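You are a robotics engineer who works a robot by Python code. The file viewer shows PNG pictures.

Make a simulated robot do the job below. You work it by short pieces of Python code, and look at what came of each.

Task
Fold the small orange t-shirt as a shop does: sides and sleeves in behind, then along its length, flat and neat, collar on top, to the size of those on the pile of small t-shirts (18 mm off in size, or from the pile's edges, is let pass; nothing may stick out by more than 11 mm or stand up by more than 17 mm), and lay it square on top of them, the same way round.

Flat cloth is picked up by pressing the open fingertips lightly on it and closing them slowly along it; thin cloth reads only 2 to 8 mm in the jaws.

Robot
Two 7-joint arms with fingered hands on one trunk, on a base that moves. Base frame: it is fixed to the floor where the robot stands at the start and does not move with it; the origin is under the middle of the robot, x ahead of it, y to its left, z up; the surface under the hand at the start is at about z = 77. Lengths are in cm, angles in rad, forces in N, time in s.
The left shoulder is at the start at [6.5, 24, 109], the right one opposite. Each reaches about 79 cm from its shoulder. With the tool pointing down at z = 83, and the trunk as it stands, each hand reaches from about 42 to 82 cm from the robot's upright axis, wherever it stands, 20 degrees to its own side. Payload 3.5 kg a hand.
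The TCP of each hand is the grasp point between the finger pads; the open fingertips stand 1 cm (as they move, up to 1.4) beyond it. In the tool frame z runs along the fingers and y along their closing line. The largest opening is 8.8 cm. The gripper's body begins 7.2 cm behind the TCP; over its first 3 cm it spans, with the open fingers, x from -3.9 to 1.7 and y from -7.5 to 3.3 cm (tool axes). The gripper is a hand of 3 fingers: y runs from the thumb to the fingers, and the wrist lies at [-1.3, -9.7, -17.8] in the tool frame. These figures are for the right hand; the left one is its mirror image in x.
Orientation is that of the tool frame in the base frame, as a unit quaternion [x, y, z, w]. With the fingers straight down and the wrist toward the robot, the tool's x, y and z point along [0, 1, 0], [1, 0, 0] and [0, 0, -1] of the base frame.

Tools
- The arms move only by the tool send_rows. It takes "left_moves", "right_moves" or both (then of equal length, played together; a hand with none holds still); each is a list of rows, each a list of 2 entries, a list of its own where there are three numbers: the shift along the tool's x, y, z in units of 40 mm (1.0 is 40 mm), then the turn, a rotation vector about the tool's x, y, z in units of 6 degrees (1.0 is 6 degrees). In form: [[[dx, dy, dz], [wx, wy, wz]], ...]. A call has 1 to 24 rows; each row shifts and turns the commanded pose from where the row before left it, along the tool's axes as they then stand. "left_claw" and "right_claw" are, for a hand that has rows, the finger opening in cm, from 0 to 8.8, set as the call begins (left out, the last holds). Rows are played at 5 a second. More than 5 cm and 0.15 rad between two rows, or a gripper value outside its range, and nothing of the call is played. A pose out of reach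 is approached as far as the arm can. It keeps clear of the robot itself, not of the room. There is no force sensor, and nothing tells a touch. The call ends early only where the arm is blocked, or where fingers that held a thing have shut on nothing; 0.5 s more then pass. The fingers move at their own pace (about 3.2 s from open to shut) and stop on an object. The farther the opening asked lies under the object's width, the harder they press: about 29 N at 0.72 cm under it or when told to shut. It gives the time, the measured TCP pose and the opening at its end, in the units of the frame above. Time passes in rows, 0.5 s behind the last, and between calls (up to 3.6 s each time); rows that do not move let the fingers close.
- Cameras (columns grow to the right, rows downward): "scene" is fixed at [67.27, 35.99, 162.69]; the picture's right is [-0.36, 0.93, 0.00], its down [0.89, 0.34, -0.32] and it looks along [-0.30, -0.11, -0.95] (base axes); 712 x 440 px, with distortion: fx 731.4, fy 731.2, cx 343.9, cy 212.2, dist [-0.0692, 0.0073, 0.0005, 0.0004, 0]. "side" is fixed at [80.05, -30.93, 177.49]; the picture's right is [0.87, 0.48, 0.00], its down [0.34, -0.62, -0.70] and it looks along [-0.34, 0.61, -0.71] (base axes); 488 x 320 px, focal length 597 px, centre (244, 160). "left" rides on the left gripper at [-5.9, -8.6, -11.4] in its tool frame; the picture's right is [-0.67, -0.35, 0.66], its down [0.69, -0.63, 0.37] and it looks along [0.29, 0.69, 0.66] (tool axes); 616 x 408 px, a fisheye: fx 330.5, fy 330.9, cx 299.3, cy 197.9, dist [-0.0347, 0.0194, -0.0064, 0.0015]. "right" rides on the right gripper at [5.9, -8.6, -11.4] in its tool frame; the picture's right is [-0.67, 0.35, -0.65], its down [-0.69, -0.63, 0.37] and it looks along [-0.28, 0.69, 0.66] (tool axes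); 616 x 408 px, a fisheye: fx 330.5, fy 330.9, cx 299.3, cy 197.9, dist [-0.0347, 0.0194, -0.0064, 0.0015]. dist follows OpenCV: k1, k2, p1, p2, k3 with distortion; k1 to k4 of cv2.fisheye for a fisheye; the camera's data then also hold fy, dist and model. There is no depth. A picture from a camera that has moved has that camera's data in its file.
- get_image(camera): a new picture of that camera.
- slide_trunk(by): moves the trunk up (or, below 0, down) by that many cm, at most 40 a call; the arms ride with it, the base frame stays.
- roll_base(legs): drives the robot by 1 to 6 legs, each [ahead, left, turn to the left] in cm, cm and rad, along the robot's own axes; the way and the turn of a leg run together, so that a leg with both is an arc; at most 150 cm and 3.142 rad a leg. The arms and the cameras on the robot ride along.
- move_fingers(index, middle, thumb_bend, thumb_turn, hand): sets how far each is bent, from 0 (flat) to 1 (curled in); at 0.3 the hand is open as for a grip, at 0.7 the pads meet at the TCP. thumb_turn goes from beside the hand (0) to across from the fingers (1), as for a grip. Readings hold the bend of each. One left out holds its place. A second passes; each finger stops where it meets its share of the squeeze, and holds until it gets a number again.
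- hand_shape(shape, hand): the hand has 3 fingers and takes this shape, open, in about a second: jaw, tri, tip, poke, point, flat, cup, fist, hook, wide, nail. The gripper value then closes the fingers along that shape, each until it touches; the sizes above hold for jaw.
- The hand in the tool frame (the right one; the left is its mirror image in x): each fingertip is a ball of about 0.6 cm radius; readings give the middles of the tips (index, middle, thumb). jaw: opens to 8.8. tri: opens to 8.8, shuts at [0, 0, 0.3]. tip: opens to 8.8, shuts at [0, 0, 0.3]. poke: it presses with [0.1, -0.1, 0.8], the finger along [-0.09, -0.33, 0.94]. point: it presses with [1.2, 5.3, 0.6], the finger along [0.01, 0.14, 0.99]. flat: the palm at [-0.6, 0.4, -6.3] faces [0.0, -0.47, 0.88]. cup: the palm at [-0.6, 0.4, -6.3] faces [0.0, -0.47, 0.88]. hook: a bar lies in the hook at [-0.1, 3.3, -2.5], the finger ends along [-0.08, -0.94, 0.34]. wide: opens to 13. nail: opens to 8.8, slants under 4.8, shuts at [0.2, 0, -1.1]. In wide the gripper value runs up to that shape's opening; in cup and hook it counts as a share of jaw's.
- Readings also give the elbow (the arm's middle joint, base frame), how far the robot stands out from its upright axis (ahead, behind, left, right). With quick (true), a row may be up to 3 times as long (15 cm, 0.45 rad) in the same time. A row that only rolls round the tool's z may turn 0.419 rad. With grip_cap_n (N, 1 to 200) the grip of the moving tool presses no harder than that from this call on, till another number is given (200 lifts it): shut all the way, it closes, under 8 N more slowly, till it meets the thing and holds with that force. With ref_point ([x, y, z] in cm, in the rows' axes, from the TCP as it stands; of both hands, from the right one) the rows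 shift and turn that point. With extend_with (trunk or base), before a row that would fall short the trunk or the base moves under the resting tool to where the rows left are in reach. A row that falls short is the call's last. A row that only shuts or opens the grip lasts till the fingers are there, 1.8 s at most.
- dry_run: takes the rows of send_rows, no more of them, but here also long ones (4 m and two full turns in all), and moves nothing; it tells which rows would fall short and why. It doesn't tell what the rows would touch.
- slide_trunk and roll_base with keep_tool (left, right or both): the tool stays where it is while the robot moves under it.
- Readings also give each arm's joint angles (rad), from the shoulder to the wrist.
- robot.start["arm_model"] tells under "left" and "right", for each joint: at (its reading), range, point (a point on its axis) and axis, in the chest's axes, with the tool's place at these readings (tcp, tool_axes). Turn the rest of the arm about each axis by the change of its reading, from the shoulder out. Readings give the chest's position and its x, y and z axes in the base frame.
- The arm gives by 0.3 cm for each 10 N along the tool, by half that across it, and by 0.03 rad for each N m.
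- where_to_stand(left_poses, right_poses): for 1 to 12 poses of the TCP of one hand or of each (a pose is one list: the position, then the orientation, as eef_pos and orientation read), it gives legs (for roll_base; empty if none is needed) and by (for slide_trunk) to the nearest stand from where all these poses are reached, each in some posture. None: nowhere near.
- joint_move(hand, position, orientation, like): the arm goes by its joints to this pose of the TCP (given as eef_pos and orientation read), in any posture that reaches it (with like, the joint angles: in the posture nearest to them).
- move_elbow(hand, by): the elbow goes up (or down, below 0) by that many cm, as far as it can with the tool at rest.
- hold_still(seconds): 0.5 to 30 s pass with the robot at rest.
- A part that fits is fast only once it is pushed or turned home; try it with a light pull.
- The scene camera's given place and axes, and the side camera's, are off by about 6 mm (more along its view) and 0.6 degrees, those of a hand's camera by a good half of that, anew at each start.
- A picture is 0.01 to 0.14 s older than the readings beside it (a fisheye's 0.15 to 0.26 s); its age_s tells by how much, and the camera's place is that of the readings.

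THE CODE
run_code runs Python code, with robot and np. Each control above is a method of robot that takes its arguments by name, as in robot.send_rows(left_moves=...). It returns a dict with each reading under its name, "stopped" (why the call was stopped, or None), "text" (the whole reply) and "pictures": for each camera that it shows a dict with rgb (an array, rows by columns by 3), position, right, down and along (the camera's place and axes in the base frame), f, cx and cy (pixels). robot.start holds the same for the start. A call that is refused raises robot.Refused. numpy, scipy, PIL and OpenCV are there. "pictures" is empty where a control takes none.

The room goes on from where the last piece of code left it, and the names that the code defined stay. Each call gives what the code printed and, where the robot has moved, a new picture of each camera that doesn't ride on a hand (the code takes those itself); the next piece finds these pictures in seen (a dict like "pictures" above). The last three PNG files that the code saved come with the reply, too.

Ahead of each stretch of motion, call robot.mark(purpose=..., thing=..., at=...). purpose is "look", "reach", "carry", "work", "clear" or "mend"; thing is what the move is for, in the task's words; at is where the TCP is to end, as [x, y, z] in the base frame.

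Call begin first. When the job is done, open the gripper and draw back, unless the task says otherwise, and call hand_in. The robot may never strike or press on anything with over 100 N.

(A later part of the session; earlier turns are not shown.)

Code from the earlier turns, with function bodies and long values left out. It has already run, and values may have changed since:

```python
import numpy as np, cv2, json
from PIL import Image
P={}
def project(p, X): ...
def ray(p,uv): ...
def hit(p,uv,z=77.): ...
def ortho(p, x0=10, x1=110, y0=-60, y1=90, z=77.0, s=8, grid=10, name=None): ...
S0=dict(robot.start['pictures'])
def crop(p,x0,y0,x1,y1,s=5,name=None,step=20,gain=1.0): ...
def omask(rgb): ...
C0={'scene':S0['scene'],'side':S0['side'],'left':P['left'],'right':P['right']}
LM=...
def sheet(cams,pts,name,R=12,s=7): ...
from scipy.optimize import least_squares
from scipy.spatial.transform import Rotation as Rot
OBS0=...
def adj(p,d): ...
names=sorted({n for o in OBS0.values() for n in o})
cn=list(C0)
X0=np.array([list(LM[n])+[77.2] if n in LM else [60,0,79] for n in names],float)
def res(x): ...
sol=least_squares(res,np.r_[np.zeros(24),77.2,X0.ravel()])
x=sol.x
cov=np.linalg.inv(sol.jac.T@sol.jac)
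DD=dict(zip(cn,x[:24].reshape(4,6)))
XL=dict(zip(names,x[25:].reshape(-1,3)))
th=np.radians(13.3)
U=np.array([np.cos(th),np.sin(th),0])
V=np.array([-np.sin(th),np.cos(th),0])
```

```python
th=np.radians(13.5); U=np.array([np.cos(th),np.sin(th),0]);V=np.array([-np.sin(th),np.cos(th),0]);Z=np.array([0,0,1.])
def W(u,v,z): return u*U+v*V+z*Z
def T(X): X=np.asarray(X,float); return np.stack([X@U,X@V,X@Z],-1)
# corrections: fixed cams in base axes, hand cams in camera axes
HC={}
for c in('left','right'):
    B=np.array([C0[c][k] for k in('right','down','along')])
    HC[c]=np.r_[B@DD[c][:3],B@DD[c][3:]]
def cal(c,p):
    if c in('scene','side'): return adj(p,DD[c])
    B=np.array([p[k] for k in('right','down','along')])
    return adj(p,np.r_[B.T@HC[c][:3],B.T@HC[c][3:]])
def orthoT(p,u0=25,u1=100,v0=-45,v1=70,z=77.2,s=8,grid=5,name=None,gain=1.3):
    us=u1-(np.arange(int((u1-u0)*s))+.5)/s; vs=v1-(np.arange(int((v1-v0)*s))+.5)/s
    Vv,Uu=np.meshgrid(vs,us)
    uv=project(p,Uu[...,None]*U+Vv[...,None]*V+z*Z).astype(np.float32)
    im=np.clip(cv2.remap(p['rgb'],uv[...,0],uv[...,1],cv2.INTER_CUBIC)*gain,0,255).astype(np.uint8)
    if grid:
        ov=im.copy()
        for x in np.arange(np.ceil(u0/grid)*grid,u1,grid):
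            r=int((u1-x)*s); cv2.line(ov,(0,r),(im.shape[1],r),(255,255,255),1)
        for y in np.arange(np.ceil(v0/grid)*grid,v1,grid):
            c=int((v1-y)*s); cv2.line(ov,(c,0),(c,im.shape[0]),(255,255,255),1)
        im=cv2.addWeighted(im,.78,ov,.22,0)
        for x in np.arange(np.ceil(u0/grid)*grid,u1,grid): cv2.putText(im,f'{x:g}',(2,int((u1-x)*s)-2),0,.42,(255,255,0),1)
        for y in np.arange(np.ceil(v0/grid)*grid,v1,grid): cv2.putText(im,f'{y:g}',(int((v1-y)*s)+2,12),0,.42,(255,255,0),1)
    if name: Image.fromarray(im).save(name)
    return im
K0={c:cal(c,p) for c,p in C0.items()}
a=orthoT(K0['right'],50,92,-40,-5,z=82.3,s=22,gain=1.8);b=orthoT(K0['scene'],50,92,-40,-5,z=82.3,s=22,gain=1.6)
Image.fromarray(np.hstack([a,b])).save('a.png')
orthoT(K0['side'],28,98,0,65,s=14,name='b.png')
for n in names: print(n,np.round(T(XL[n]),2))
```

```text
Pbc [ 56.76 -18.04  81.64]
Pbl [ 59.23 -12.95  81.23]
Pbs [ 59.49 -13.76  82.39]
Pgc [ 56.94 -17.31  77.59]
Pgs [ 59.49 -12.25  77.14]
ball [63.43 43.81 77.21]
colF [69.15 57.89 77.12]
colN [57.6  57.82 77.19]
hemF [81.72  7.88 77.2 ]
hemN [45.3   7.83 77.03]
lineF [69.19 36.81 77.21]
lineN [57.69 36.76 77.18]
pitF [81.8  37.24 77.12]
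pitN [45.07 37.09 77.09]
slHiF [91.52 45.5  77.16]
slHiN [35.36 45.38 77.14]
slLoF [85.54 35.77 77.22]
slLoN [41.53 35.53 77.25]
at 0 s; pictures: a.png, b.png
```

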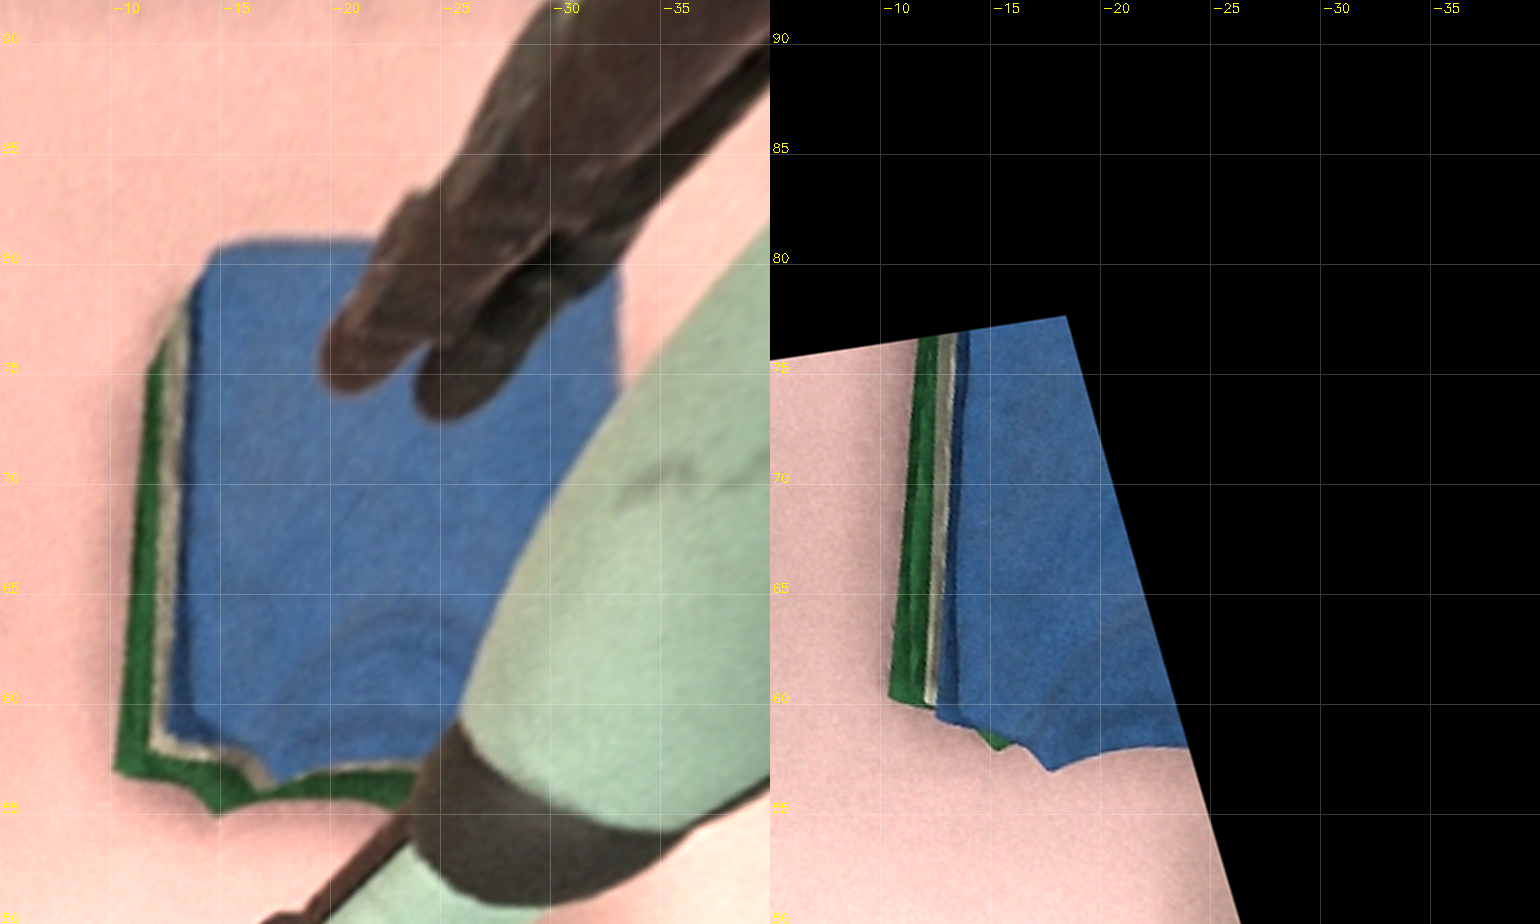

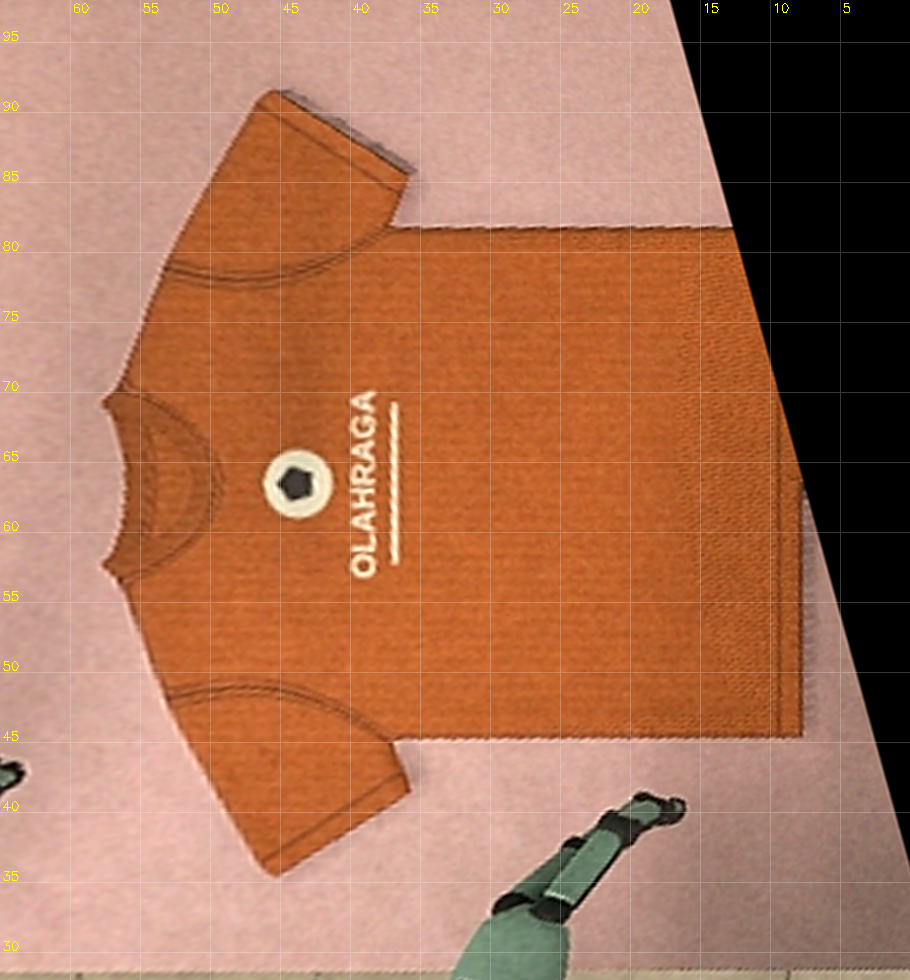

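```python
R0=np.array([[0,1,0],[1,0,0],[0,0,-1.]]).T
def ORI(yaw=0,pitch=0,roll=0):
    # table axes; yaw about up (deg), pitch>0: fingers point ahead, roll>0: fingers point to the left
    return (Rot.from_euler('z',th+np.radians(yaw))*Rot.from_euler('y',-np.radians(pitch))*Rot.from_euler('x',np.radians(roll))).as_matrix()@R0
def pose(u,v,z,**k): return list(np.round(W(u,v,z),2))+list(np.round(Rot.from_matrix(ORI(**k)).as_quat(),4))
def fl(l): return [[float(a) for a in p] for p in l]
L=[pose(53.3,53,78),pose(62,53,96),pose(42,53,79),pose(65,53,78),pose(43,53,96)]
Rr=[pose(53.3,10,78),pose(62,10,96),pose(42,10,79),pose(65,10,78),pose(43,10,96)]
print(robot.where_to_stand(left_poses=fl(L),right_poses=fl(Rr)))
L=[pose(62,32.5,78,yaw=-90),pose(62,40,105,yaw=-90)];Rr=[pose(45,32.5,78,yaw=-90),pose(45,40,105,yaw=-90)]
print(robot.where_to_stand(left_poses=fl(L),right_poses=fl(Rr)))
L=[pose(56,-15,110),pose(82,-15,85)];Rr=[pose(56,-32,110),pose(82,-32,85)]
print(robot.where_to_stand(left_poses=fl(L),right_poses=fl(Rr)))
print(robot.dry_run(left_moves=[[[0,2,0],[0,0,0]]]))
```

```text
{'stopped': None, 'text': 'legs: [[7.5, 7.5, 0.0], [0.0, 0.0, 0.262]]\nby: 0.0', 'legs': [[7.5, 7.5, 0.0], [0.0, 0.0, 0.262]], 'by': 0.0, 'pictures': {}}
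{'stopped': None, 'text': 'legs: [[0.0, 45.0, 0.0]]\nby: 0.0', 'legs': [[0.0, 45.0, 0.0]], 'by': 0.0, 'pictures': {}}
{'stopped': None, 'text': 'legs: [[22.5, -22.5, 0.0]]\nby: -10.0', 'legs': [[22.5, -22.5, 0.0]], 'by': -10.0, 'pictures': {}}
{'stopped': None, 'text': 'every row is in reach\nleft fingertips at the last pose, as now bent (base frame): [[50.5, 40.9, 108.1], [50.6, 42.3, 108.0], [40.6, 41.4, 108.2]]', 'every row is in reach': '', 'left fingertips at the last pose, as now bent (base frame)': [[50.5, 40.9, 108.1], [50.6, 42.3, 108.0], [40.6, 41.4, 108.2]], 'pictures': {}}
at 0 s; pictures: scene, side
```

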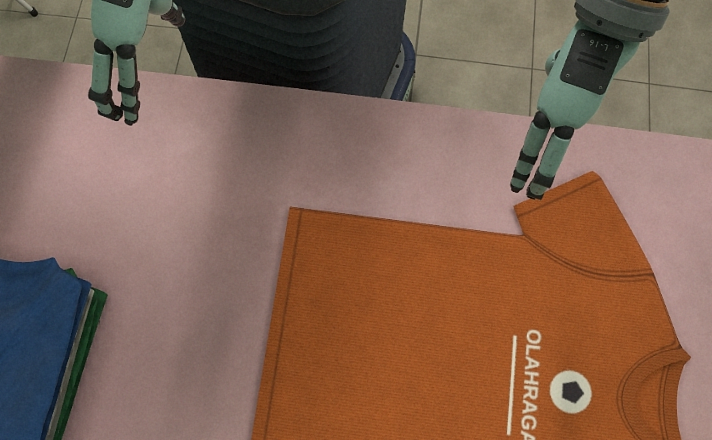

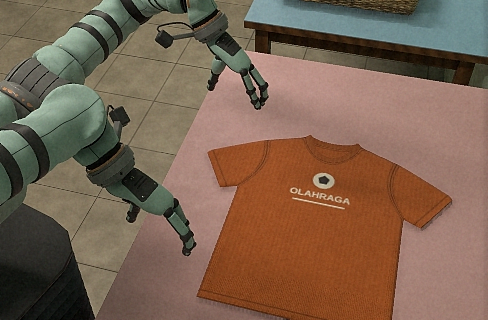

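```python
AM=robot.start['arm_model']
def fk(hand,q):
    m=AM[hand]; Rm=np.eye(3); t=np.zeros(3); pts=[]
    for i in range(7):
        a=np.array(m['axis'][i]);a=a/np.linalg.norm(a);p=np.array(m['point'][i])
        pts.append(Rm@p+t)
        Ri=Rot.from_rotvec(a*(q[i]-m['at'][i])).as_matrix()
        t=Rm@(p-Ri@p)+t; Rm=Rm@Ri
    return Rm@np.array(m['tcp'])+t, Rm@np.array(m['tool_axes']).T, np.array(pts)
CH0=np.array(robot.start['chest axes']).T; CP0=np.array(robot.start['chest position'])-np.array([-.05,.15,0])
def chest(bu,bv,hd=0,dz=0):
    Rb=Rot.from_euler('z',th+np.radians(hd)).as_matrix()
    return Rb@CP0+W(bu,bv,dz), Rb@CH0
def ik(hand,pos,Rw,ch,q0=None,w=0.02):
    cp,cR=ch; p=cR.T@(pos-cp); Rt=cR.T@Rw
    rg=np.array(AM[hand]['range']); q0=np.array(AM[hand]['at'] if q0 is None else q0)
    def f(q):
        a,b,_=fk(hand,q); return np.r_[a-p,30*Rot.from_matrix(b@Rt.T).as_rotvec(),w*(q-q0)]
    s=least_squares(f,np.clip(q0,rg[:,0]+.06,rg[:,1]-.06),bounds=(rg[:,0]+.05,rg[:,1]-.05))
    return s.x,np.linalg.norm(s.fun[:6]),T(cp+fk(hand,s.x)[2]@cR.T)
for pitch in(0,15,30,40):
    L=[pose(82,-15,85,pitch=pitch)];Rr=[pose(82,-32,85,pitch=pitch)]
    r=robot.where_to_stand(left_poses=fl(L),right_poses=fl(Rr)); print(pitch,r['text'].replace('\n',' '))
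    for bu in(0,4,8,12):
      for dz in(0,-10):
        q,e,pts=ik('left',W(82,-15,85),ORI(pitch=pitch),chest(bu,-23.5,0,dz)); print('  ',bu,dz,round(e,2),np.round(q,2))
```

```text
0 legs: [[22.5, -15.0, 0.0]] by: -10.0
   0 0 27.98 [-1.1   2.52  1.15  1.69  1.26 -0.55  1.43]
   0 -10 4.52 [ 1.84  0.26 -1.53  0.2   1.86 -1.03  0.67]
   4 0 25.11 [-1.1   2.52  1.15  1.73  1.25 -0.59  1.47]
   4 -10 1.15 [ 1.86  0.25 -1.5   0.2   1.87 -1.11  0.7 ]
   8 0 22.36 [-1.1   2.52  1.15  1.78  1.24 -0.63  1.52]
   8 -10 0.0 [ 1.52  0.25 -0.31  0.77  0.83 -1.63  0.93]
   12 0 19.75 [-1.1   2.52  1.16  1.83  1.23 -0.68  1.58]
   12 -10 16.74 [-1.1   2.52  1.34  1.76  1.45 -0.83  1.43]
15 legs: [[22.5, -15.0, 0.0]] by: -10.0
   0 0 1.88 [ 1.65  0.19 -1.53  0.2   1.41 -0.61  0.82]
   0 -10 0.95 [ 1.81  0.24 -1.5   0.2   1.58 -0.79  0.73]
   4 0 0.0 [ 1.35  0.19 -0.39  0.68  0.41 -1.02  0.86]
   4 -10 0.0 [ 1.46  0.26 -0.36  0.81  0.58 -1.29  0.88]
   8 0 0.0 [ 1.18  0.24 -0.4   1.06  0.45 -1.26  0.98]
   8 -10 0.0 [ 1.32  0.3  -0.37  1.14  0.64 -1.52  1.02]
   12 0 0.0 [ 1.06  0.28 -0.43  1.32  0.49 -1.43  1.08]
   12 -10 0.0 [ 1.22  0.33 -0.38  1.39  0.7  -1.7   1.14]
30 legs: [[15.0, 0.0, 0.0]] by: -10.0
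   0 0 0.0 [ 1.43  0.14 -0.46  0.38 -0.03 -0.54  1.04]
   0 -10 0.0 [ 1.44  0.23 -0.38  0.7   0.24 -0.88  0.9 ]
   4 0 0.0 [ 1.17  0.2  -0.4   0.92  0.05 -0.86  1.03]
   4 -10 0.0 [ 1.28  0.28 -0.39  1.08  0.29 -1.13  0.99]
   8 0 0.0 [ 1.03  0.25 -0.43  1.21  0.1  -1.04  1.08]
   8 -10 17.0 [-1.1   2.52  1.23  1.83  0.63 -0.74  2.01]
   12 0 0.0 [ 0.92  0.28 -0.47  1.44  0.13 -1.19  1.14]
   12 -10 14.55 [-1.1   2.52  1.24  1.9   0.65 -0.83  2.05]
40 legs: [[15.0, 0.0, 0.0]] by: -10.0
   0 0 0.0 [ 1.31  0.16 -0.5   0.53 -0.44 -0.5   1.42]
   0 -10 22.44 [-1.1   2.52  1.19  1.74  0.35 -0.67  2.17]
   4 0 0.0 [ 1.09  0.2  -0.43  0.97 -0.27 -0.73  1.22]
   4 -10 19.67 [-1.1   2.52  1.19  1.8   0.37 -0.73  2.19]
   8 0 0.0 [ 0.96  0.24 -0.46  1.24 -0.2  -0.89  1.22]
   8 -10 17.1 [-1.1   2.52  1.19  1.86  0.39 -0.81  2.22]
   12 0 0.0 [ 0.85  0.28 -0.5   1.46 -0.15 -1.02  1.25]
   12 -10 14.75 [-1.1   2.52  1.19  1.93  0.42 -0.9   2.25]
at 0 s; pictures: scene, side
```

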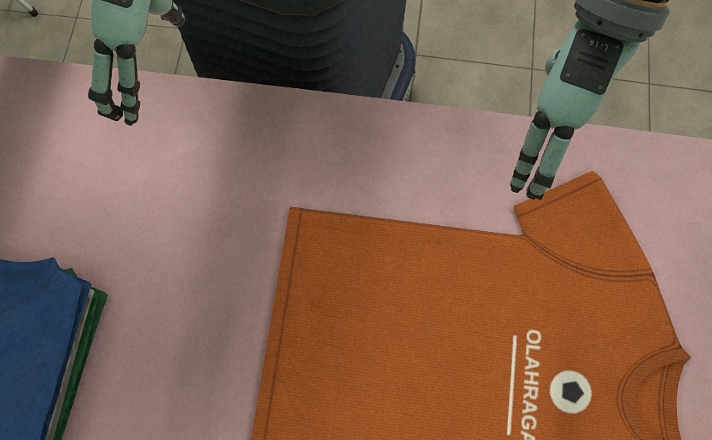

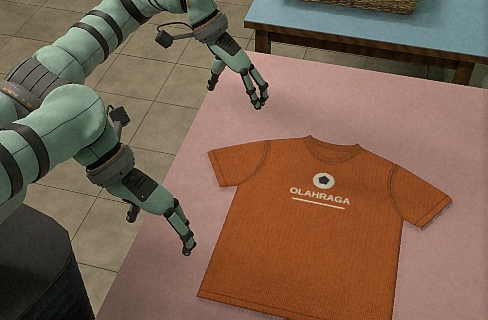

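```python
a=crop(S0['side'],0,170,130,320,5,gain=2.2)
b=crop(S0['scene'],160,0,430,150,5,gain=2.2)
Image.fromarray(np.hstack([a,b])).save('a.png')
for z in(60,65,70,75,80):
    print(z,np.round(hit(K0['side'],[(25,203),(63,227),(69,235),(71,242)],z)[:,:2],1).tolist(), np.round(hit(K0['scene'],[(250,6),(300,15),(345,5)],z)[:,:2],1).tolist())
```

```text
60 [[-16.9, 28.3], [-3.3, 27.0], [-0.3, 25.9], [1.5, 24.5]] [[7.1, -5.0], [5.7, 3.5], [1.3, 9.7]]
65 [[-12.8, 25.8], [0.3, 24.6], [3.1, 23.4], [4.8, 22.1]] [[10.0, -3.0], [8.7, 5.0], [4.5, 11.0]]
70 [[-8.7, 23.3], [3.8, 22.1], [6.5, 21.0], [8.2, 19.8]] [[12.9, -1.0], [11.7, 6.6], [7.7, 12.2]]
75 [[-4.5, 20.7], [7.4, 19.6], [9.9, 18.6], [11.5, 17.4]] [[15.9, 0.9], [14.7, 8.1], [10.9, 13.5]]
80 [[-0.4, 18.2], [10.9, 17.2], [13.4, 16.2], [14.9, 15.0]] [[18.8, 2.9], [17.7, 9.7], [14.1, 14.7]]
at 0 s; pictures: a.png
```

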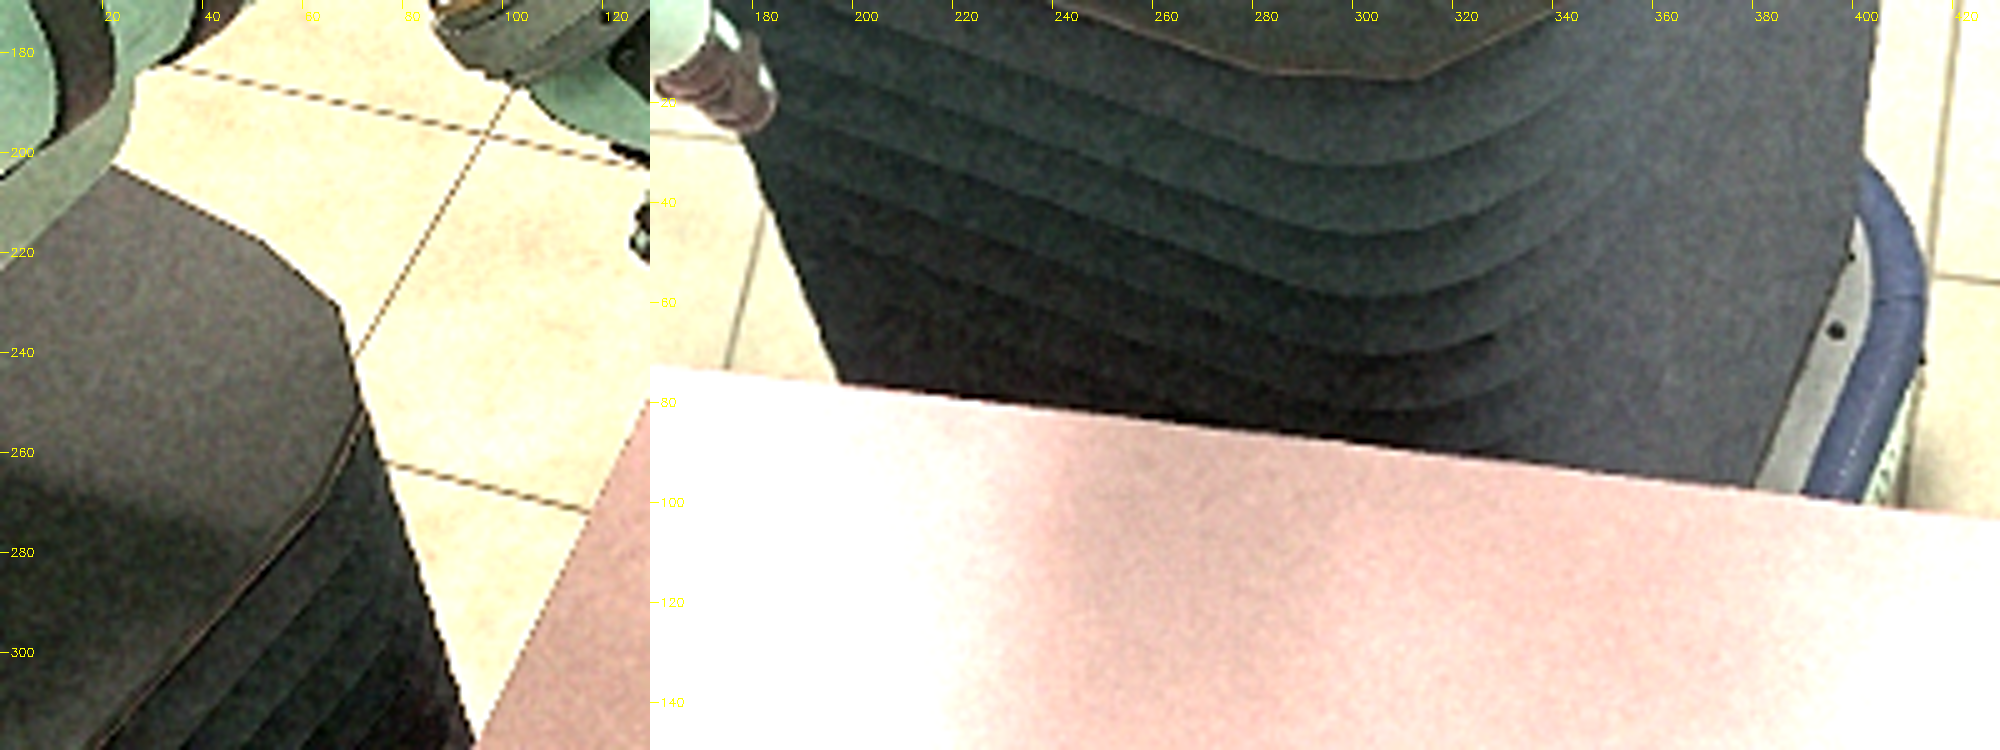

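```python
def leg_to(r,u,v,hd=0):
    x,y,h=r['robot x, y, heading']; tgt=W(u,v,0)[:2]; d=tgt-[x,y]
    d=np.array([np.cos(h)*d[0]+np.sin(h)*d[1],-np.sin(h)*d[0]+np.cos(h)*d[1]]); t=th+np.radians(hd)-h
    if abs(t)>1e-4:
        A=np.array([[np.sin(t),-(1-np.cos(t))],[1-np.cos(t),np.sin(t)]])/t; d=np.linalg.solve(A,d)
    return [float(d[0]),float(d[1]),float(t)]
def show(r):
    print('t',r.get('t'),'stopped',r['stopped'])
    for h in('left','right'):
        Rm=Rot.from_quat(r[h+'_orientation']).as_matrix(); p=np.array(r[h+'_eef_pos'])
        e=Rot.from_matrix(Rot.from_euler('z',-th).as_matrix()@Rm@R0.T).as_euler('ZYX',degrees=True)
        tips=T(p+np.array(r[h+'_fingertips'])@Rm.T)
        print(h,np.round(T(p),2),'ypr',np.round(e*[1,-1,1],1),'open',r[h+'_opening'],'bend',r[h+'_bend'],'\n    tips',np.round(tips,2).tolist(),'\n    q',r[h+'_joint angles'],'elb',np.round(T(r[h+'_elbow']),1))
    b=r['robot x, y, heading']; print('base',np.round(T([b[0],b[1],0])[:2],1),round(np.degrees(b[2]-th),1),'chest z',r['chest position'][2])
lg=leg_to(robot.start,4,31.5); print(lg)
robot.mark(purpose='reach',thing='orange t-shirt, near side fold line',at=[float(a) for a in W(53.3,10.5,78)])
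r=robot.roll_base(legs=[lg],keep_tool='right'); show(r); print(r['text'][:600])
```

```text
[0.31839683831094967, 31.66940078515031, 0.23461944901923448]
t 6.8 stopped None
left [ 41.87  72.91 108.16] ypr [-0.2 -0.1 -0.1] open 8.76 bend [0.3, 0.3, 0.3, 0.97] 
    tips [[46.77, 72.41, 107.86], [46.95, 73.73, 107.85], [36.91, 72.99, 108.07]] 
    q [-0.328, 1.559, 1.148, 2.147, 2.206, -1.833, 1.087] elb [ 10.1  85.6 111.4]
right [ 45.11  -1.57 109.48] ypr [-13.7  -0.1   0.1] open 8.76 bend [0.3, 0.3, 0.3, 0.97] 
    tips [[49.94, -2.2, 109.18], [49.76, -3.68, 109.17], [40.23, -0.4, 109.41]] 
    q [2.407, 1.951, -1.676, 2.33, -2.131, 1.756, -2.595] elb [ 15.5 -20.4 120.5]
base [ 3.7 31.7] -0.1 chest z 109.48
t: 6.8
left_eef_pos: [23.69, 80.67, 108.16]
left_orientation: [0.62, 0.784, -0.001, 0.0]
left_opening: 8.76
left_shape: jaw
left_bend: [0.3, 0.3, 0.3, 0.97]
left_fingertips: [[-0.49, 4.9, 0.29], [0.84, 5.08, 0.3], [0.06, -4.96, 0.1]]
left_joint angles: [-0.328, 1.559, 1.148, 2.147, 2.206, -1.833, 1.087]
left_elbow: [-10.2, 85.6, 111.4]
right_eef_pos: [44.23, 9.0, 109.48]
right_orientation: [0.708, 0.706, 0.0, -0.001]
right_opening: 8.76
right_shape: jaw
right_bend: [0.3, 0.3, 0.3, 0.97]
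right_fingertips: [[0.53, 4.84, 0.29], [-0.95, 5.02, 0.3], [-0.01, -5.02, 0.08]]
right_joint angles: [2.407,
at 7 s; pictures: scene, side
```

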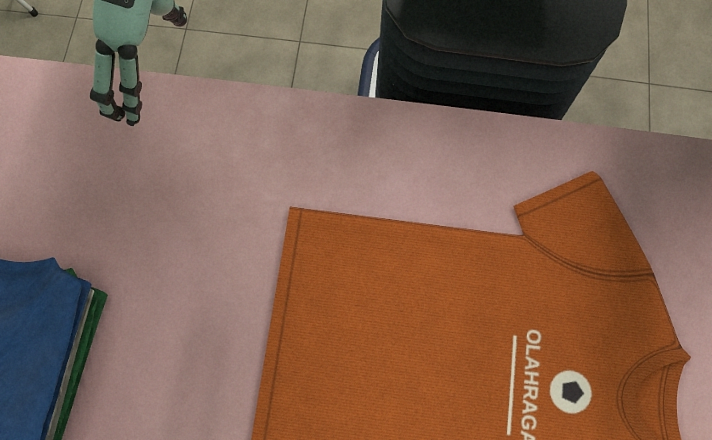

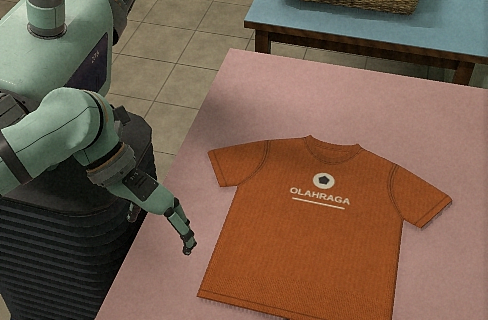

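```python
from scipy.interpolate import PchipInterpolator, CubicSpline
CMD={}
def sync(r):
    for h in('left','right'): CMD[h]=(np.array(r[h+'_eef_pos'],float),Rot.from_quat(r[h+'_orientation']).as_matrix())
def params(h):
    p,Rm=CMD[h]; e=Rot.from_matrix(Rot.from_euler('z',-th).as_matrix()@Rm@R0.T).as_euler('ZYX',degrees=True)
    return np.r_[T(p),e[0],-e[1],e[2]]
def topose(a): return W(*a[:3]),ORI(*a[3:6])
def full(a): return np.r_[a,np.zeros(6-len(a))]
def rows_of(h,ps):
    p,Rm=CMD[h]; out=[]
    for a in ps:
        q,Q=topose(full(a))
        out.append([[float(x) for x in Rm.T@(q-p)/4],[float(x) for x in Rot.from_matrix(Rm.T@Q).as_rotvec()/np.radians(6)]]); p,Rm=q,Q
    return out
def interp(h,wps,n,ts=None,ease=.6):
    A=np.array([params(h)]+[full(w) for w in wps])
    if ts is None:
        d=np.linalg.norm(np.diff(A,axis=0)*[1,1,1,.4,.4,.4],axis=1)+1e-3; ts=np.r_[0,np.cumsum(d)]/d.sum()
    s=np.arange(1,n+1)/n; s=(1-ease)*s+ease*(3*s*s-2*s**3)
    return PchipInterpolator(ts,A)(s),ts
LOG=[]
def go(left=None,right=None,n=10,dry=False,ease=.6,ts=None,hold=0,**kw):
    global r
    mv={};end={}
    for h,w in(('left',left),('right',right)):
        if w is None: continue
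        ps,t_=interp(h,w,n,ts,ease)
        if ts is None and left is not None and right is not None and len(left)==len(right): ts=t_
        mv[h+'_moves']=rows_of(h,ps)+[[[0,0,0],[0,0,0]]]*hold; end[h]=topose(ps[-1])
    if dry:
        d=robot.dry_run(**mv); print(d['text']); return d
    r=robot.send_rows(**mv,**kw); LOG.append(r)
    if r['stopped']: sync(r); print('STOPPED',r['text'][:500])
    else: CMD.update(end)
    show(r)
    for h in end: print('  err',h,np.round(T(np.array(r[h+'_eef_pos'])-end[h][0]),2))
    return r
def drywp(left=None,right=None):
    mv={}
    if left: mv['left_moves']=rows_of('left',left)
    if right: mv['right_moves']=rows_of('right',right)
    print(robot.dry_run(**mv)['text'])
def cams(*cs):
    out={}
    for c in cs or('scene','side','left','right'): out[c]=cal(c,robot.get_image(camera=c)['pictures'][c])
    return out
def hands_png(K,name='h.png',s=1.5,gain=1.3):
    Image.fromarray(cv2.resize(np.clip(np.hstack([K['left']['rgb'],K['right']['rgb']])*gain,0,255).astype(np.uint8),None,fx=s,fy=s,interpolation=cv2.INTER_CUBIC)).save(name)
sync(r)
seq=[(53.1,84),(53.1,78),(63,96),(46,79),(44,86),(66.5,84),(66.5,78),(45,96),(66,79)]
drywp([(u,52.8,z) for u,z in seq],[(u,10.4,z) for u,z in seq])
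```

```text
left hand would fall short: row 5, 8 (row 5: joint 4 at its end (1 is at the shoulder); short by 2.0 cm and 0.0 rad; another posture of the arm reaches the last pose; with extend_with the robot looks for a place from which the rows are in reach)
right hand would fall short: row 2, 4, 5, 8 (row 2: joint 5 at its end (1 is at the shoulder); short by 2.0 cm and 0.0 rad; another posture of the arm reaches the last pose; with extend_with the robot looks for a place from which the rows are in reach)
left fingertips at the last pose, as now bent (base frame): [[56.7, 67.3, 79.0], [56.5, 68.7, 78.9], [46.9, 65.5, 79.1]]
right fingertips at the last pose, as now bent (base frame): [[66.3, 27.1, 78.9], [66.7, 25.8, 78.8], [56.8, 24.3, 79.0]]
at 7 s; pictures: scene, side
```

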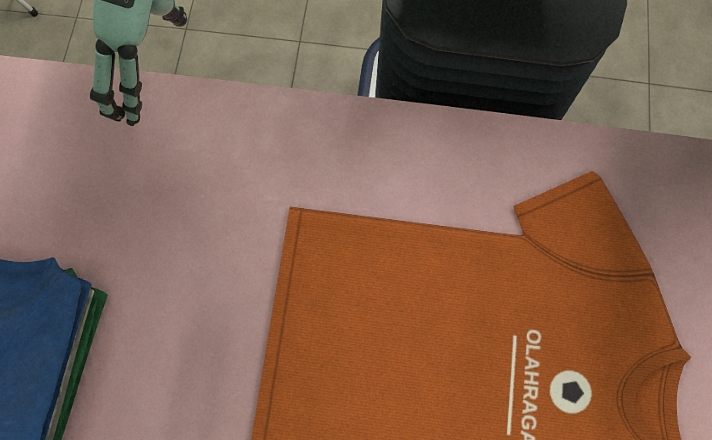

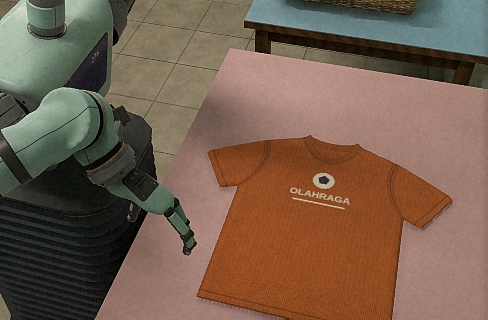

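```python
def mkfk(hand):
    m=AM[hand]; ax=np.array(m['axis']);ax/=np.linalg.norm(ax,axis=1,keepdims=True); pt=np.array(m['point']); at=np.array(m['at']); tcp=np.array(m['tcp']); ta=np.array(m['tool_axes']).T
    Ks=[np.array([[0,-a[2],a[1]],[a[2],0,-a[0]],[-a[1],a[0],0]]) for a in ax]; K2=[k@k for k in Ks]
    def f(q):
        Rm=np.eye(3);t=np.zeros(3);ps=np.empty((7,3));As=np.empty((7,3))
        for i in range(7):
            ps[i]=Rm@pt[i]+t; As[i]=Rm@ax[i]; d=q[i]-at[i]
            Ri=np.eye(3)+np.sin(d)*Ks[i]+(1-np.cos(d))*K2[i]
            t=Rm@(pt[i]-Ri@pt[i])+t; Rm=Rm@Ri
        p=Rm@tcp+t
        return p,Rm@ta,ps,np.vstack([np.cross(As,p-ps).T,30*As.T])
    return f
FK={h:mkfk(h) for h in('left','right')}
RG=np.array(AM['left']['range'])
def ik2(hand,a,ch,q0,center=0.0,it=60):
    pos,Rw=topose(full(a)); cp,cR=ch; p=cR.T@(pos-cp); Rt=cR.T@Rw; q=np.array(q0,float)
    mid=RG.mean(1); hw=(RG[:,1]-RG[:,0])/2
    for k in range(it):
        x,Rm,ps,J=FK[hand](q); e=np.r_[p-x,30*Rot.from_matrix(Rt@Rm.T).as_rotvec()]
        if np.linalg.norm(e)<.01 and (center==0 or k>25): break
        Ji=J.T@np.linalg.inv(J@J.T+.5*np.eye(6)); dq=Ji@e
        if center and k<22: dq+=(np.eye(7)-Ji@J)@(-center*((q-mid)/hw)**7)
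        m=np.abs(dq).max(); dq*=min(1,.3/m) if m>0 else 1
        q=np.clip(q+dq,RG[:,0]+.03,RG[:,1]-.03)
    return q,np.linalg.norm(e),T(cp+ps@cR.T)
rng=np.random.default_rng(0)
def sols(hand,a,ch,N=60):
    out=[]
    for _ in range(N):
        q,e,ps=ik2(hand,a,ch,rng.uniform(RG[:,0],RG[:,1]),center=.5,it=80)
        if e<.05 and not any(np.abs(q-o[0]).max()<.5 for o in out): out.append((q,ps))
    for q,ps in sorted(out,key=lambda o:o[1][3][2]): print('  ',np.round(q,2),'elb',np.round(ps[3],0),'margin',round(np.minimum(q-RG[:,0],RG[:,1]-q).min(),2))
ch=chest(3.7,31.7)
for h,a in[('right',(53,10.4,78)),('right',(47,10.4,79)),('right',(47,10.4,96)),('right',(48,32.5,78,-90)),('left',(65,32.5,78,-90))]:
    print(h,a); sols(h,a,ch,40)
```

```text
right (53, 10.4, 78)
   [ 0.4  -0.02  0.09  2.1   0.6  -1.99  0.66] elb [20.  9. 80.] margin 0.38
   [ 0.42 -0.17  0.19  2.1   2.36  1.97  2.34] elb [20. 13. 80.] margin 0.23
   [ 0.94  1.15 -1.05  2.13  0.96 -1.45  1.74] elb [ 30. -16. 101.] margin 0.38
   [ 1.41  1.23 -1.63  2.14  0.89 -1.23  1.98] elb [ 33. -14. 109.] margin 0.38
right (47, 10.4, 79)
   [ 0.25 -0.06  0.04  2.33  0.65 -2.11  0.7 ] elb [15. 10. 79.] margin 0.19
   [ 0.25 -0.15  0.09  2.33  2.31  2.09  2.3 ] elb [15. 12. 79.] margin 0.19
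   [ 0.37  0.72 -0.38  2.33  2.83  1.94 -2.97] elb [ 20. -11.  86.] margin 0.03
   [ 0.49  0.95 -0.57  2.34  0.98 -1.81  1.61] elb [ 22. -15.  91.] margin 0.17
   [ 1.37  1.31 -1.64  2.37  0.85 -1.38  2.13] elb [ 31. -16. 109.] margin 0.15
right (47, 10.4, 96)
   [ 0.92  1.12 -0.37  2.46  1.82 -2.29  2.  ] elb [ 30. -16. 101.] margin 0.06
   [ 1.48  1.51 -1.09  2.48 -2.52  1.63 -2.21] elb [ 28. -18. 115.] margin 0.03
   [-0.61  2.35  0.9   2.35  1.51 -1.1   1.84] elb [ 24. -13. 126.] margin 0.16
   [-0.48  2.4   0.76  2.36 -2.19  1.02 -1.83] elb [ 24. -12. 128.] margin 0.15
right (48, 32.5, 78, -90)
   [ 1.74  0.17 -1.68  1.32  2.38 -2.28 -2.38] elb [ 42.  16. 107.] margin 0.48
   [ 1.9   0.13 -1.89  1.32 -2.04  2.   -0.74] elb [ 42.  18. 111.] margin 0.53
left (65, 32.5, 78, -90)
   [ 1.29 -0.19  0.67  0.77  0.78 -1.98 -0.83] elb [38. 45. 96.] margin 0.21
   [ 1.27  0.26 -0.56  0.77  1.77 -1.56 -0.67] elb [40. 54. 97.] margin 0.66
   [ 1.41 -0.28  1.09  0.78  2.26  1.97  0.86] elb [38. 42. 98.] margin 0.12
   [ 1.33  0.34 -0.83  0.78 -1.97  1.41  1.63] elb [41. 56. 99.] margin 0.74
   [ 1.6  -0.32  1.62  0.78  1.9   1.86  0.75] elb [ 38.  40. 101.] margin 0.08
   [ 1.45  0.42 -1.2   0.78  2.28 -1.23 -0.8 ] elb [ 42.  57. 102.] margin 0.58
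   [ 1.72 -0.29  1.96  0.78 -0.37 -1.75 -1.34] elb [ 39.  40. 104.] margin 0.11
   [ 1.54  0.44 -1.46  0.78 -1.23  1.12  1.64] elb [ 43.  57. 104.] margin 0.75
   [ 1.65  0.44 -1.76  0.78  2.83 -1.02 -1.04] elb [ 43.  56. 106.] margin 0.03
   [ 1.72  0.42 -1.95  0.78 -0.59  0.98  1.47] elb [ 43.  55. 108.] margin 0.61
   [ 1.86  0.31 -2.42  0.77 -2.58 -0.97 -1.41] elb [ 43.  51. 110.] margin 0.14
at 7 s; pictures: none, as the robot has not moved
```

```python
def trace(hand,wps,ch,q0,center=.3,step=2.5,verbose=True):
    q=np.array(q0,float); prev=full(wps[0]); worst=9
    for w in wps:
        w=full(w); n=max(1,int(np.linalg.norm((w-prev)*[1,1,1,.4,.4,.4])/step)); mx=0
        for s in np.arange(1,n+1)/n:
            q,e,ps=ik2(hand,prev+(w-prev)*s,ch,q,center=center,it=40); mx=max(mx,e)
        mg=np.minimum(q-RG[:,0],RG[:,1]-q)
        if verbose: print('  ',w,np.round(q,2),'err',round(mx,2),'elb',np.round(ps[3]),'mg',round(mg.min(),2),mg.argmin()+1)
        prev=w
    return q
seq=[(53.1,84),(53.1,78),(68,96),(51,79),(50,86),(72,84),(72,78),(50,96),(72,79),(72,86)]
pl=[(u,52.8,z) for u,z in seq]+[(70,32.5,84,-90),(70,32.5,78,-90),(68,35,105,-90),(62,40,110,0)]
pr=[(u,10.4,z) for u,z in seq]+[(53,32.5,84,-90),(53,32.5,78,-90),(53,35,105,-90),(62,23,110,0)]
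print('left');trace('left',[params('left')]+pl,ch,r['left_joint angles'])
print('right');trace('right',[params('right')]+pr,ch,r['right_joint angles'])
print('right mirror');trace('right',pr,ch,[-0.33,1.56,-1.15,2.15,-2.2,1.83,-1.09])
print('right other');trace('right',pr,ch,[ 0.94,1.15,-1.05,2.13,0.96,-1.45,1.74])
```

```text
left
   [ 4.18674809e+01  7.29107608e+01  1.08160000e+02 -1.75101593e-01
 -8.99246181e-02 -7.11139328e-02] [-0.35  1.58  1.14  2.13  2.18 -1.79  1.07] err 0.0 elb [ 10.  86. 112.] mg 0.38 4
   [53.1 52.8 84.   0.   0.   0. ] [-1.12  2.54  1.01  2.06  1.05 -0.94  1.99] err 1.95 elb [ 31.  74. 120.] mg 0.03 2
   [53.1 52.8 78.   0.   0.   0. ] [-1.12  2.54  0.87  2.    0.79 -0.87  2.24] err 9.52 elb [ 31.  74. 119.] mg 0.03 2
   [68.  52.8 96.   0.   0.   0. ] [-1.12  2.54  1.31  1.42  1.73 -1.    1.2 ] err 10.76 elb [ 31.  74. 120.] mg 0.03 2
   [51.  52.8 79.   0.   0.   0. ] [-1.12  2.54  0.88  2.09  0.8  -0.93  2.26] err 8.69 elb [ 31.  74. 119.] mg 0.03 2
   [50.  52.8 86.   0.   0.   0. ] [-0.96  2.54  0.88  2.21  1.06 -0.96  2.08] err 1.93 elb [ 30.  74. 122.] mg 0.03 2
   [72.  52.8 84.   0.   0.   0. ] [-1.12  2.54  1.02  1.3   1.54 -0.6   1.29] err 23.22 elb [ 31.  74. 120.] mg 0.03 2
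   [72.  52.8 78.   0.   0.   0. ] [-1.12  2.54  0.9   1.31  1.27 -0.45  1.56] err 28.27 elb [ 31.  74. 119.] mg 0.03 2
   [50.  52.8 96.   0.   0.   0. ] [-0.67  2.4   0.92  2.24  1.52 -1.05  1.76] err 24.23 elb [ 25.  76. 126.] mg 0.17 2
   [72.  52.8 79.   0.   0.   0. ] [-1.12  2.54  0.92  1.31  1.32 -0.47  1.51] err 27.36 elb [ 31.  74. 120.] mg 0.03 2
   [72.  52.8 86.   0.   0.   0. ] [-1.12  2.54  1.07  1.29  1.6  -0.65  1.23] err 24.38 elb [ 31.  74. 120.] mg 0.03 2
   [ 70.   32.5  84.  -90.    0.    0. ] [-1.12  2.54  1.3   1.09  2.83 -0.93 -1.01] err 40.28 elb [ 31.  74. 120.] mg 0.03 2
   [ 70.   32.5  78.  -90.    0.    0. ] [-1.12  2.54  1.24  1.12  2.83 -0.8  -1.14] err 43.61 elb [ 31.  74. 120.] mg 0.03 2
   [ 68.  35. 105. -90.   0.   0.] [-1.12  2.54  1.62  0.93  2.83 -1.49 -0.56] err 41.64 elb [ 31.  73. 121.] mg 0.03 2
   [ 62.  40. 110.   0.   0.   0.] [-0.87  2.54  1.5   1.52  1.99 -1.47  1.54] err 29.56 elb [ 29.  72. 125.] mg 0.03 2
right
   [ 4.51089299e+01 -1.57395916e+00  1.09480000e+02 -1.36620240e+01
 -8.11551163e-02  8.09259456e-02] [ 2.11  1.94 -1.38  2.32 -2.11  1.74 -2.58] err 0.0 elb [ 16. -20. 121.] mg 0.2 4
   [53.1 10.4 84.   0.   0.   0. ] [ 1.69  1.3  -1.77  2.22 -2.75  1.2  -1.83] err 0.0 elb [ 33. -14. 115.] mg 0.11 5
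   [53.1 10.4 78.   0.   0.   0. ] [ 1.59  1.2  -1.85  2.13 -2.83  1.14 -1.69] err 2.81 elb [ 35. -13. 112.] mg 0.03 5
   [68.  10.4 96.   0.   0.   0. ] [ 2.02  1.11 -1.85  1.59 -2.03  1.   -2.35] err 0.0 elb [ 36.  -8. 121.] mg 0.65 7
   [51.  10.4 79.   0.   0.   0. ] [ 1.62  1.24 -1.88  2.23 -2.83  1.2  -1.66] err 4.02 elb [ 34. -14. 113.] mg 0.03 5
   [50.  10.4 86.   0.   0.   0. ] [ 1.71  1.38 -1.76  2.35 -2.77  1.28 -1.84] err 1.11 elb [ 31. -15. 116.] mg 0.1 5
   [72.  10.4 84.   0.   0.   0. ] [ 1.79  0.91 -1.89  1.32 -2.08  0.77 -2.24] err 0.0 elb [ 40.  -5. 114.] mg 0.68 3
   [72.  10.4 78.   0.   0.   0. ] [ 1.68  0.83 -1.9   1.23 -2.16  0.68 -2.13] err 0.0 elb [ 41.  -4. 111.] mg 0.66 3
   [50.  10.4 96.   0.   0.   0. ] [ 2.01  1.49 -1.72  2.38 -2.41  1.33 -2.05] err 0.0 elb [ 28. -16. 121.] mg 0.14 4
   [72.  10.4 79.   0.   0.   0. ] [ 1.7   0.84 -1.9   1.25 -2.15  0.69 -2.15] err 0.0 elb [ 41.  -4. 111.] mg 0.67 3
   [72.  10.4 86.   0.   0.   0. ] [ 1.83  0.93 -1.89  1.34 -2.05  0.79 -2.27] err 0.0 elb [ 40.  -5. 115.] mg 0.68 3
   [ 53.   32.5  84.  -90.    0.    0. ] [ 2.05  0.14 -1.96  1.17 -1.89  2.01 -0.95] err 0.0 elb [ 41.  19. 115.] mg 0.54 2
   [ 53.   32.5  78.  -90.    0.    0. ] [ 1.91  0.07 -1.98  1.07 -1.96  1.96 -0.92] err 0.0 elb [ 41.  20. 111.] mg 0.47 2
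   [ 53.  35. 105. -90.   0.   0.] [ 2.49  0.16 -2.04  1.   -1.76  2.38 -1.48] err 0.0 elb [ 35.  22. 127.] mg 0.47 1
   [ 62.  23. 110.   0.   0.   0.] [ 2.33  0.96 -1.72  1.62 -1.97  1.41 -2.36] err 0.0 elb [ 36.  -2. 129.] mg 0.64 1
right mirror
   [53.1 10.4 84.   0.   0.   0. ] [ 1.61  1.31 -1.68  2.22 -2.76  1.24 -1.88] err 0.0 elb [ 33. -15. 114.] mg 0.1 5
   [53.1 10.4 78.   0.   0.   0. ] [ 1.59  1.2  -1.85  2.13 -2.83  1.15 -1.69] err 2.81 elb [ 35. -13. 112.] mg 0.03 5
   [68.  10.4 96.   0.   0.   0. ] [ 2.02  1.11 -1.85  1.59 -2.03  1.   -2.35] err 0.0 elb [ 36.  -8. 121.] mg 0.65 7
   [51.  10.4 79.   0.   0.   0. ] [ 1.62  1.24 -1.88  2.23 -2.83  1.2  -1.66] err 4.02 elb [ 34. -14. 113.] mg 0.03 5
   [50.  10.4 86.   0.   0.   0. ] [ 1.71  1.38 -1.76  2.35 -2.77  1.28 -1.84] err 1.11 elb [ 31. -15. 116.] mg 0.1 5
   [72.  10.4 84.   0.   0.   0. ] [ 1.79  0.91 -1.89  1.32 -2.08  0.77 -2.24] err 0.0 elb [ 40.  -5. 114.] mg 0.68 3
   [72.  10.4 78.   0.   0.   0. ] [ 1.68  0.83 -1.9   1.23 -2.16  0.68 -2.13] err 0.0 elb [ 41.  -4. 111.] mg 0.66 3
   [50.  10.4 96.   0.   0.   0. ] [ 2.01  1.49 -1.72  2.38 -2.41  1.33 -2.05] err 0.0 elb [ 28. -16. 121.] mg 0.14 4
   [72.  10.4 79.   0.   0.   0. ] [ 1.7   0.84 -1.9   1.25 -2.15  0.69 -2.15] err 0.0 elb [ 41.  -4. 111.] mg 0.67 3
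   [72.  10.4 86.   0.   0.   0. ] [ 1.83  0.93 -1.89  1.34 -2.05  0.79 -2.27] err 0.0 elb [ 40.  -5. 115.] mg 0.68 3
   [ 53.   32.5  84.  -90.    0.    0. ] [ 2.05  0.14 -1.96  1.17 -1.89  2.01 -0.95] err 0.0 elb [ 41.  19. 115.] mg 0.54 2
   [ 53.   32.5  78.  -90.    0.    0. ] [ 1.91  0.07 -1.98  1.07 -1.96  1.96 -0.92] err 0.0 elb [ 41.  20. 111.] mg 0.47 2
   [ 53.  35. 105. -90.   0.   0.] [ 2.49  0.16 -2.04  1.   -1.76  2.38 -1.48] err 0.0 elb [ 35.  22. 127.] mg 0.47 1
   [ 62.  23. 110.   0.   0.   0.] [ 2.33  0.96 -1.72  1.62 -1.97  1.41 -2.36] err 0.0 elb [ 36.  -2. 129.] mg 0.64 1
right other
   [53.1 10.4 84.   0.   0.   0. ] [ 1.04  1.22 -0.98  2.21  1.17 -1.56  1.75] err 0.0 elb [ 30. -16. 104.] mg 0.31 4
   [53.1 10.4 78.   0.   0.   0. ] [ 0.9   1.12 -0.98  2.12  0.97 -1.48  1.7 ] err 0.0 elb [ 29. -16.  99.] mg 0.39 4
   [68.  10.4 96.   0.   0.   0. ] [ 1.45  1.04 -0.98  1.59  1.5  -1.54  1.33] err 0.0 elb [ 37. -10. 109.] mg 0.93 4
   [51.  10.4 79.   0.   0.   0. ] [ 0.93  1.19 -1.05  2.22  0.98 -1.5   1.79] err 0.0 elb [ 29. -16. 101.] mg 0.29 4
   [50.  10.4 86.   0.   0.   0. ] [ 1.01  1.27 -0.91  2.34  1.24 -1.65  1.83] err 0.0 elb [ 29. -17. 105.] mg 0.17 4
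   [72.  10.4 84.   0.   0.   0. ] [ 1.27  0.84 -0.96  1.32  1.22 -1.29  1.15] err 0.0 elb [ 38.  -7. 102.] mg 1.2 4
   [72.  10.4 78.   0.   0.   0. ] [ 1.2   0.77 -0.99  1.23  1.1  -1.15  1.11] err 0.0 elb [38. -6. 99.] mg 1.17 2
   [50.  10.4 96.   0.   0.   0. ] [ 1.37  1.42 -0.97  2.37  1.6  -1.68  1.84] err 0.0 elb [ 29. -17. 113.] mg 0.15 4
   [72.  10.4 79.   0.   0.   0. ] [ 1.26  0.81 -1.08  1.25  1.15 -1.13  1.15] err 0.0 elb [ 38.  -6. 101.] mg 1.21 2
   [72.  10.4 86.   0.   0.   0. ] [ 1.34  0.88 -1.03  1.34  1.28 -1.29  1.18] err 0.0 elb [ 39.  -7. 104.] mg 1.17 4
   [ 53.   32.5  84.  -90.    0.    0. ] [ 2.33 -0.08 -2.45  1.14  2.83 -1.62  2.97] err 6.67 elb [ 36.  26. 120.] mg 0.03 5
   [ 53.   32.5  78.  -90.    0.    0. ] [ 2.19 -0.16 -2.53  1.05  2.83 -1.54  2.97] err 6.09 elb [ 37.  27. 115.] mg 0.03 5
   [ 53.  35. 105. -90.   0.   0.] [ 2.09 -0.37 -1.76  0.06  2.62 -2.83  2.64] err 50.52 elb [ 33.  31. 111.] mg 0.03 6
   [ 62.  23. 110.   0.   0.   0.] [ 0.57  1.8   2.54  0.06  2.83 -2.78 -1.58] err 121.5 elb [ 13. -22. 116.] mg 0.03 3
at 7 s; pictures: none, as the robot has not moved
```

```python
def short(left=None,right=None):
    mv={}
    if left: mv['left_moves']=rows_of('left',left)
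    if right: mv['right_moves']=rows_of('right',right)
    t=robot.dry_run(**mv)['text']
    return ' | '.join(l[:130] for l in t.split('\n') if 'fingertips' not in l)
seq=[(53.1,84),(53.1,78),(68,96),(51,79),(50.5,86),(72,84),(72,78),(50,96),(72,79),(72,86)]
for du,dz,dv in[(0,0,0),(0,5,0),(0,8,0),(3,0,0),(3,5,0),(3,8,0),(0,0,5),(0,0,-5),(0,5,5),(0,5,-5)]:
    print(du,dz,dv,short([(u+du,52.8+dv,z+dz) for u,z in seq],[(u+du,10.4+dv,z+dz) for u,z in seq]))
for y,p,ro in[(0,10,0),(0,-10,0),(0,0,10),(0,0,-10),(10,0,0),(-10,0,0)]:
    print('ypr',y,p,ro,short([(u,52.8,z,-y,p,-ro) for u,z in seq],[(u,10.4,z,y,p,ro) for u,z in seq]))
```

```text
0 0 0 right hand would fall short: row 2, 4 (row 2: joint 5 at its end (1 is at the shoulder); short by 2.0 cm and 0.0 rad; another post
0 5 0 every row is in reach
0 8 0 every row is in reach
3 0 0 every row is in reach
3 5 0 every row is in reach
3 8 0 every row is in reach
0 0 5 right hand would fall short: row 2, 4 (row 2: joint 5 at its end (1 is at the shoulder); short by 1.0 cm and 0.0 rad; another post
0 0 -5 right hand would fall short: row 2, 4 (row 2: joint 5 at its end (1 is at the shoulder); short by 0.6 cm and 0.0 rad; another post
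0 5 5 every row is in reach
0 5 -5 every row is in reach
ypr 0 10 0 right hand would fall short: row 1, 2, 3, 4, 5, 6, 7, 8, 9, 10 (row 1: joint 2, 5 at its end (1 is at the shoulder); short by 3.3 
ypr 0 -10 0 every row is in reach
ypr 0 0 10 right hand would fall short: row 4 (row 4: joint 5 at its end (1 is at the shoulder); short by 0.6 cm and 0.0 rad; another posture
ypr 0 0 -10 every row is in reach
ypr 10 0 0 right hand would fall short: row 4 (row 4: joint 5 at its end (1 is at the shoulder); short by 0.7 cm and 0.0 rad; another posture
ypr -10 0 0 right hand would fall short: row 2, 4 (row 2: joint 5 at its end (1 is at the shoulder); short by 0.9 cm and 0.0 rad; another post
at 7 s; pictures: scene, side
```

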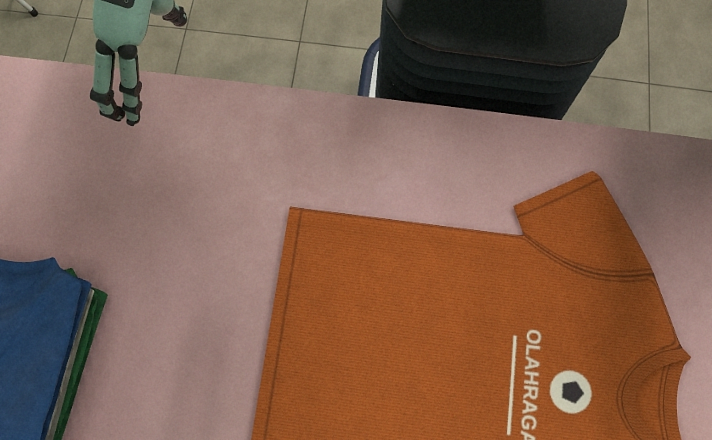

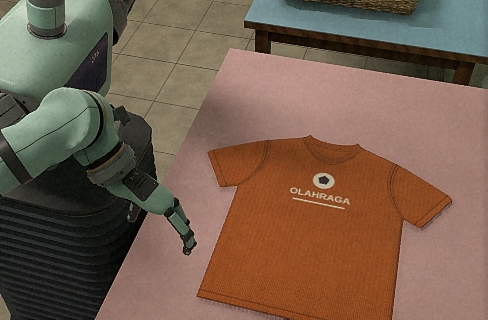

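```python
r=robot.slide_trunk(by=-8); show(r); print(r['chest position'],r['chest axes'],r['trunk travel left (down, up)'],r['stands out']); sync(r)
print(short([(u,52.8,z) for u,z in seq],[(u,10.4,z) for u,z in seq]))
K=cams('left','right'); hands_png(K)
```

```text
t 8.4 stopped None
left [ 41.72  72.86 100.32] ypr [-0.1  0.1 -0.1] open 8.76 bend [0.3, 0.3, 0.3, 0.97] 
    tips [[46.62, 72.36, 100.04], [46.8, 73.69, 100.02], [36.76, 72.93, 100.21]] 
    q [-0.471, 1.487, 1.518, 2.201, 2.339, -1.916, 1.121] elb [ 11.1  85.5 101.8]
right [ 44.91  -1.61 101.62] ypr [-13.7  -0.2  -0. ] open 8.76 bend [0.3, 0.3, 0.3, 0.97] 
    tips [[49.73, -2.24, 101.32], [49.56, -3.72, 101.31], [40.02, -0.43, 101.55]] 
    q [1.464, 2.21, -0.522, 2.358, -1.81, 1.616, -2.594] elb [ 13.4 -18.6 113.8]
base [ 3.7 31.7] -0.1 chest z 100.2
[3.7, 33.3, 100.2] [[0.9164, 0.2183, -0.3355], [-0.2319, 0.9727, -0.0005], [0.3262, 0.0782, 0.942]] [-9.5, 36.0] [47.0, 24.0, 61.0, 58.0]
every row is in reach
at 8 s; pictures: scene, side, h.png
```

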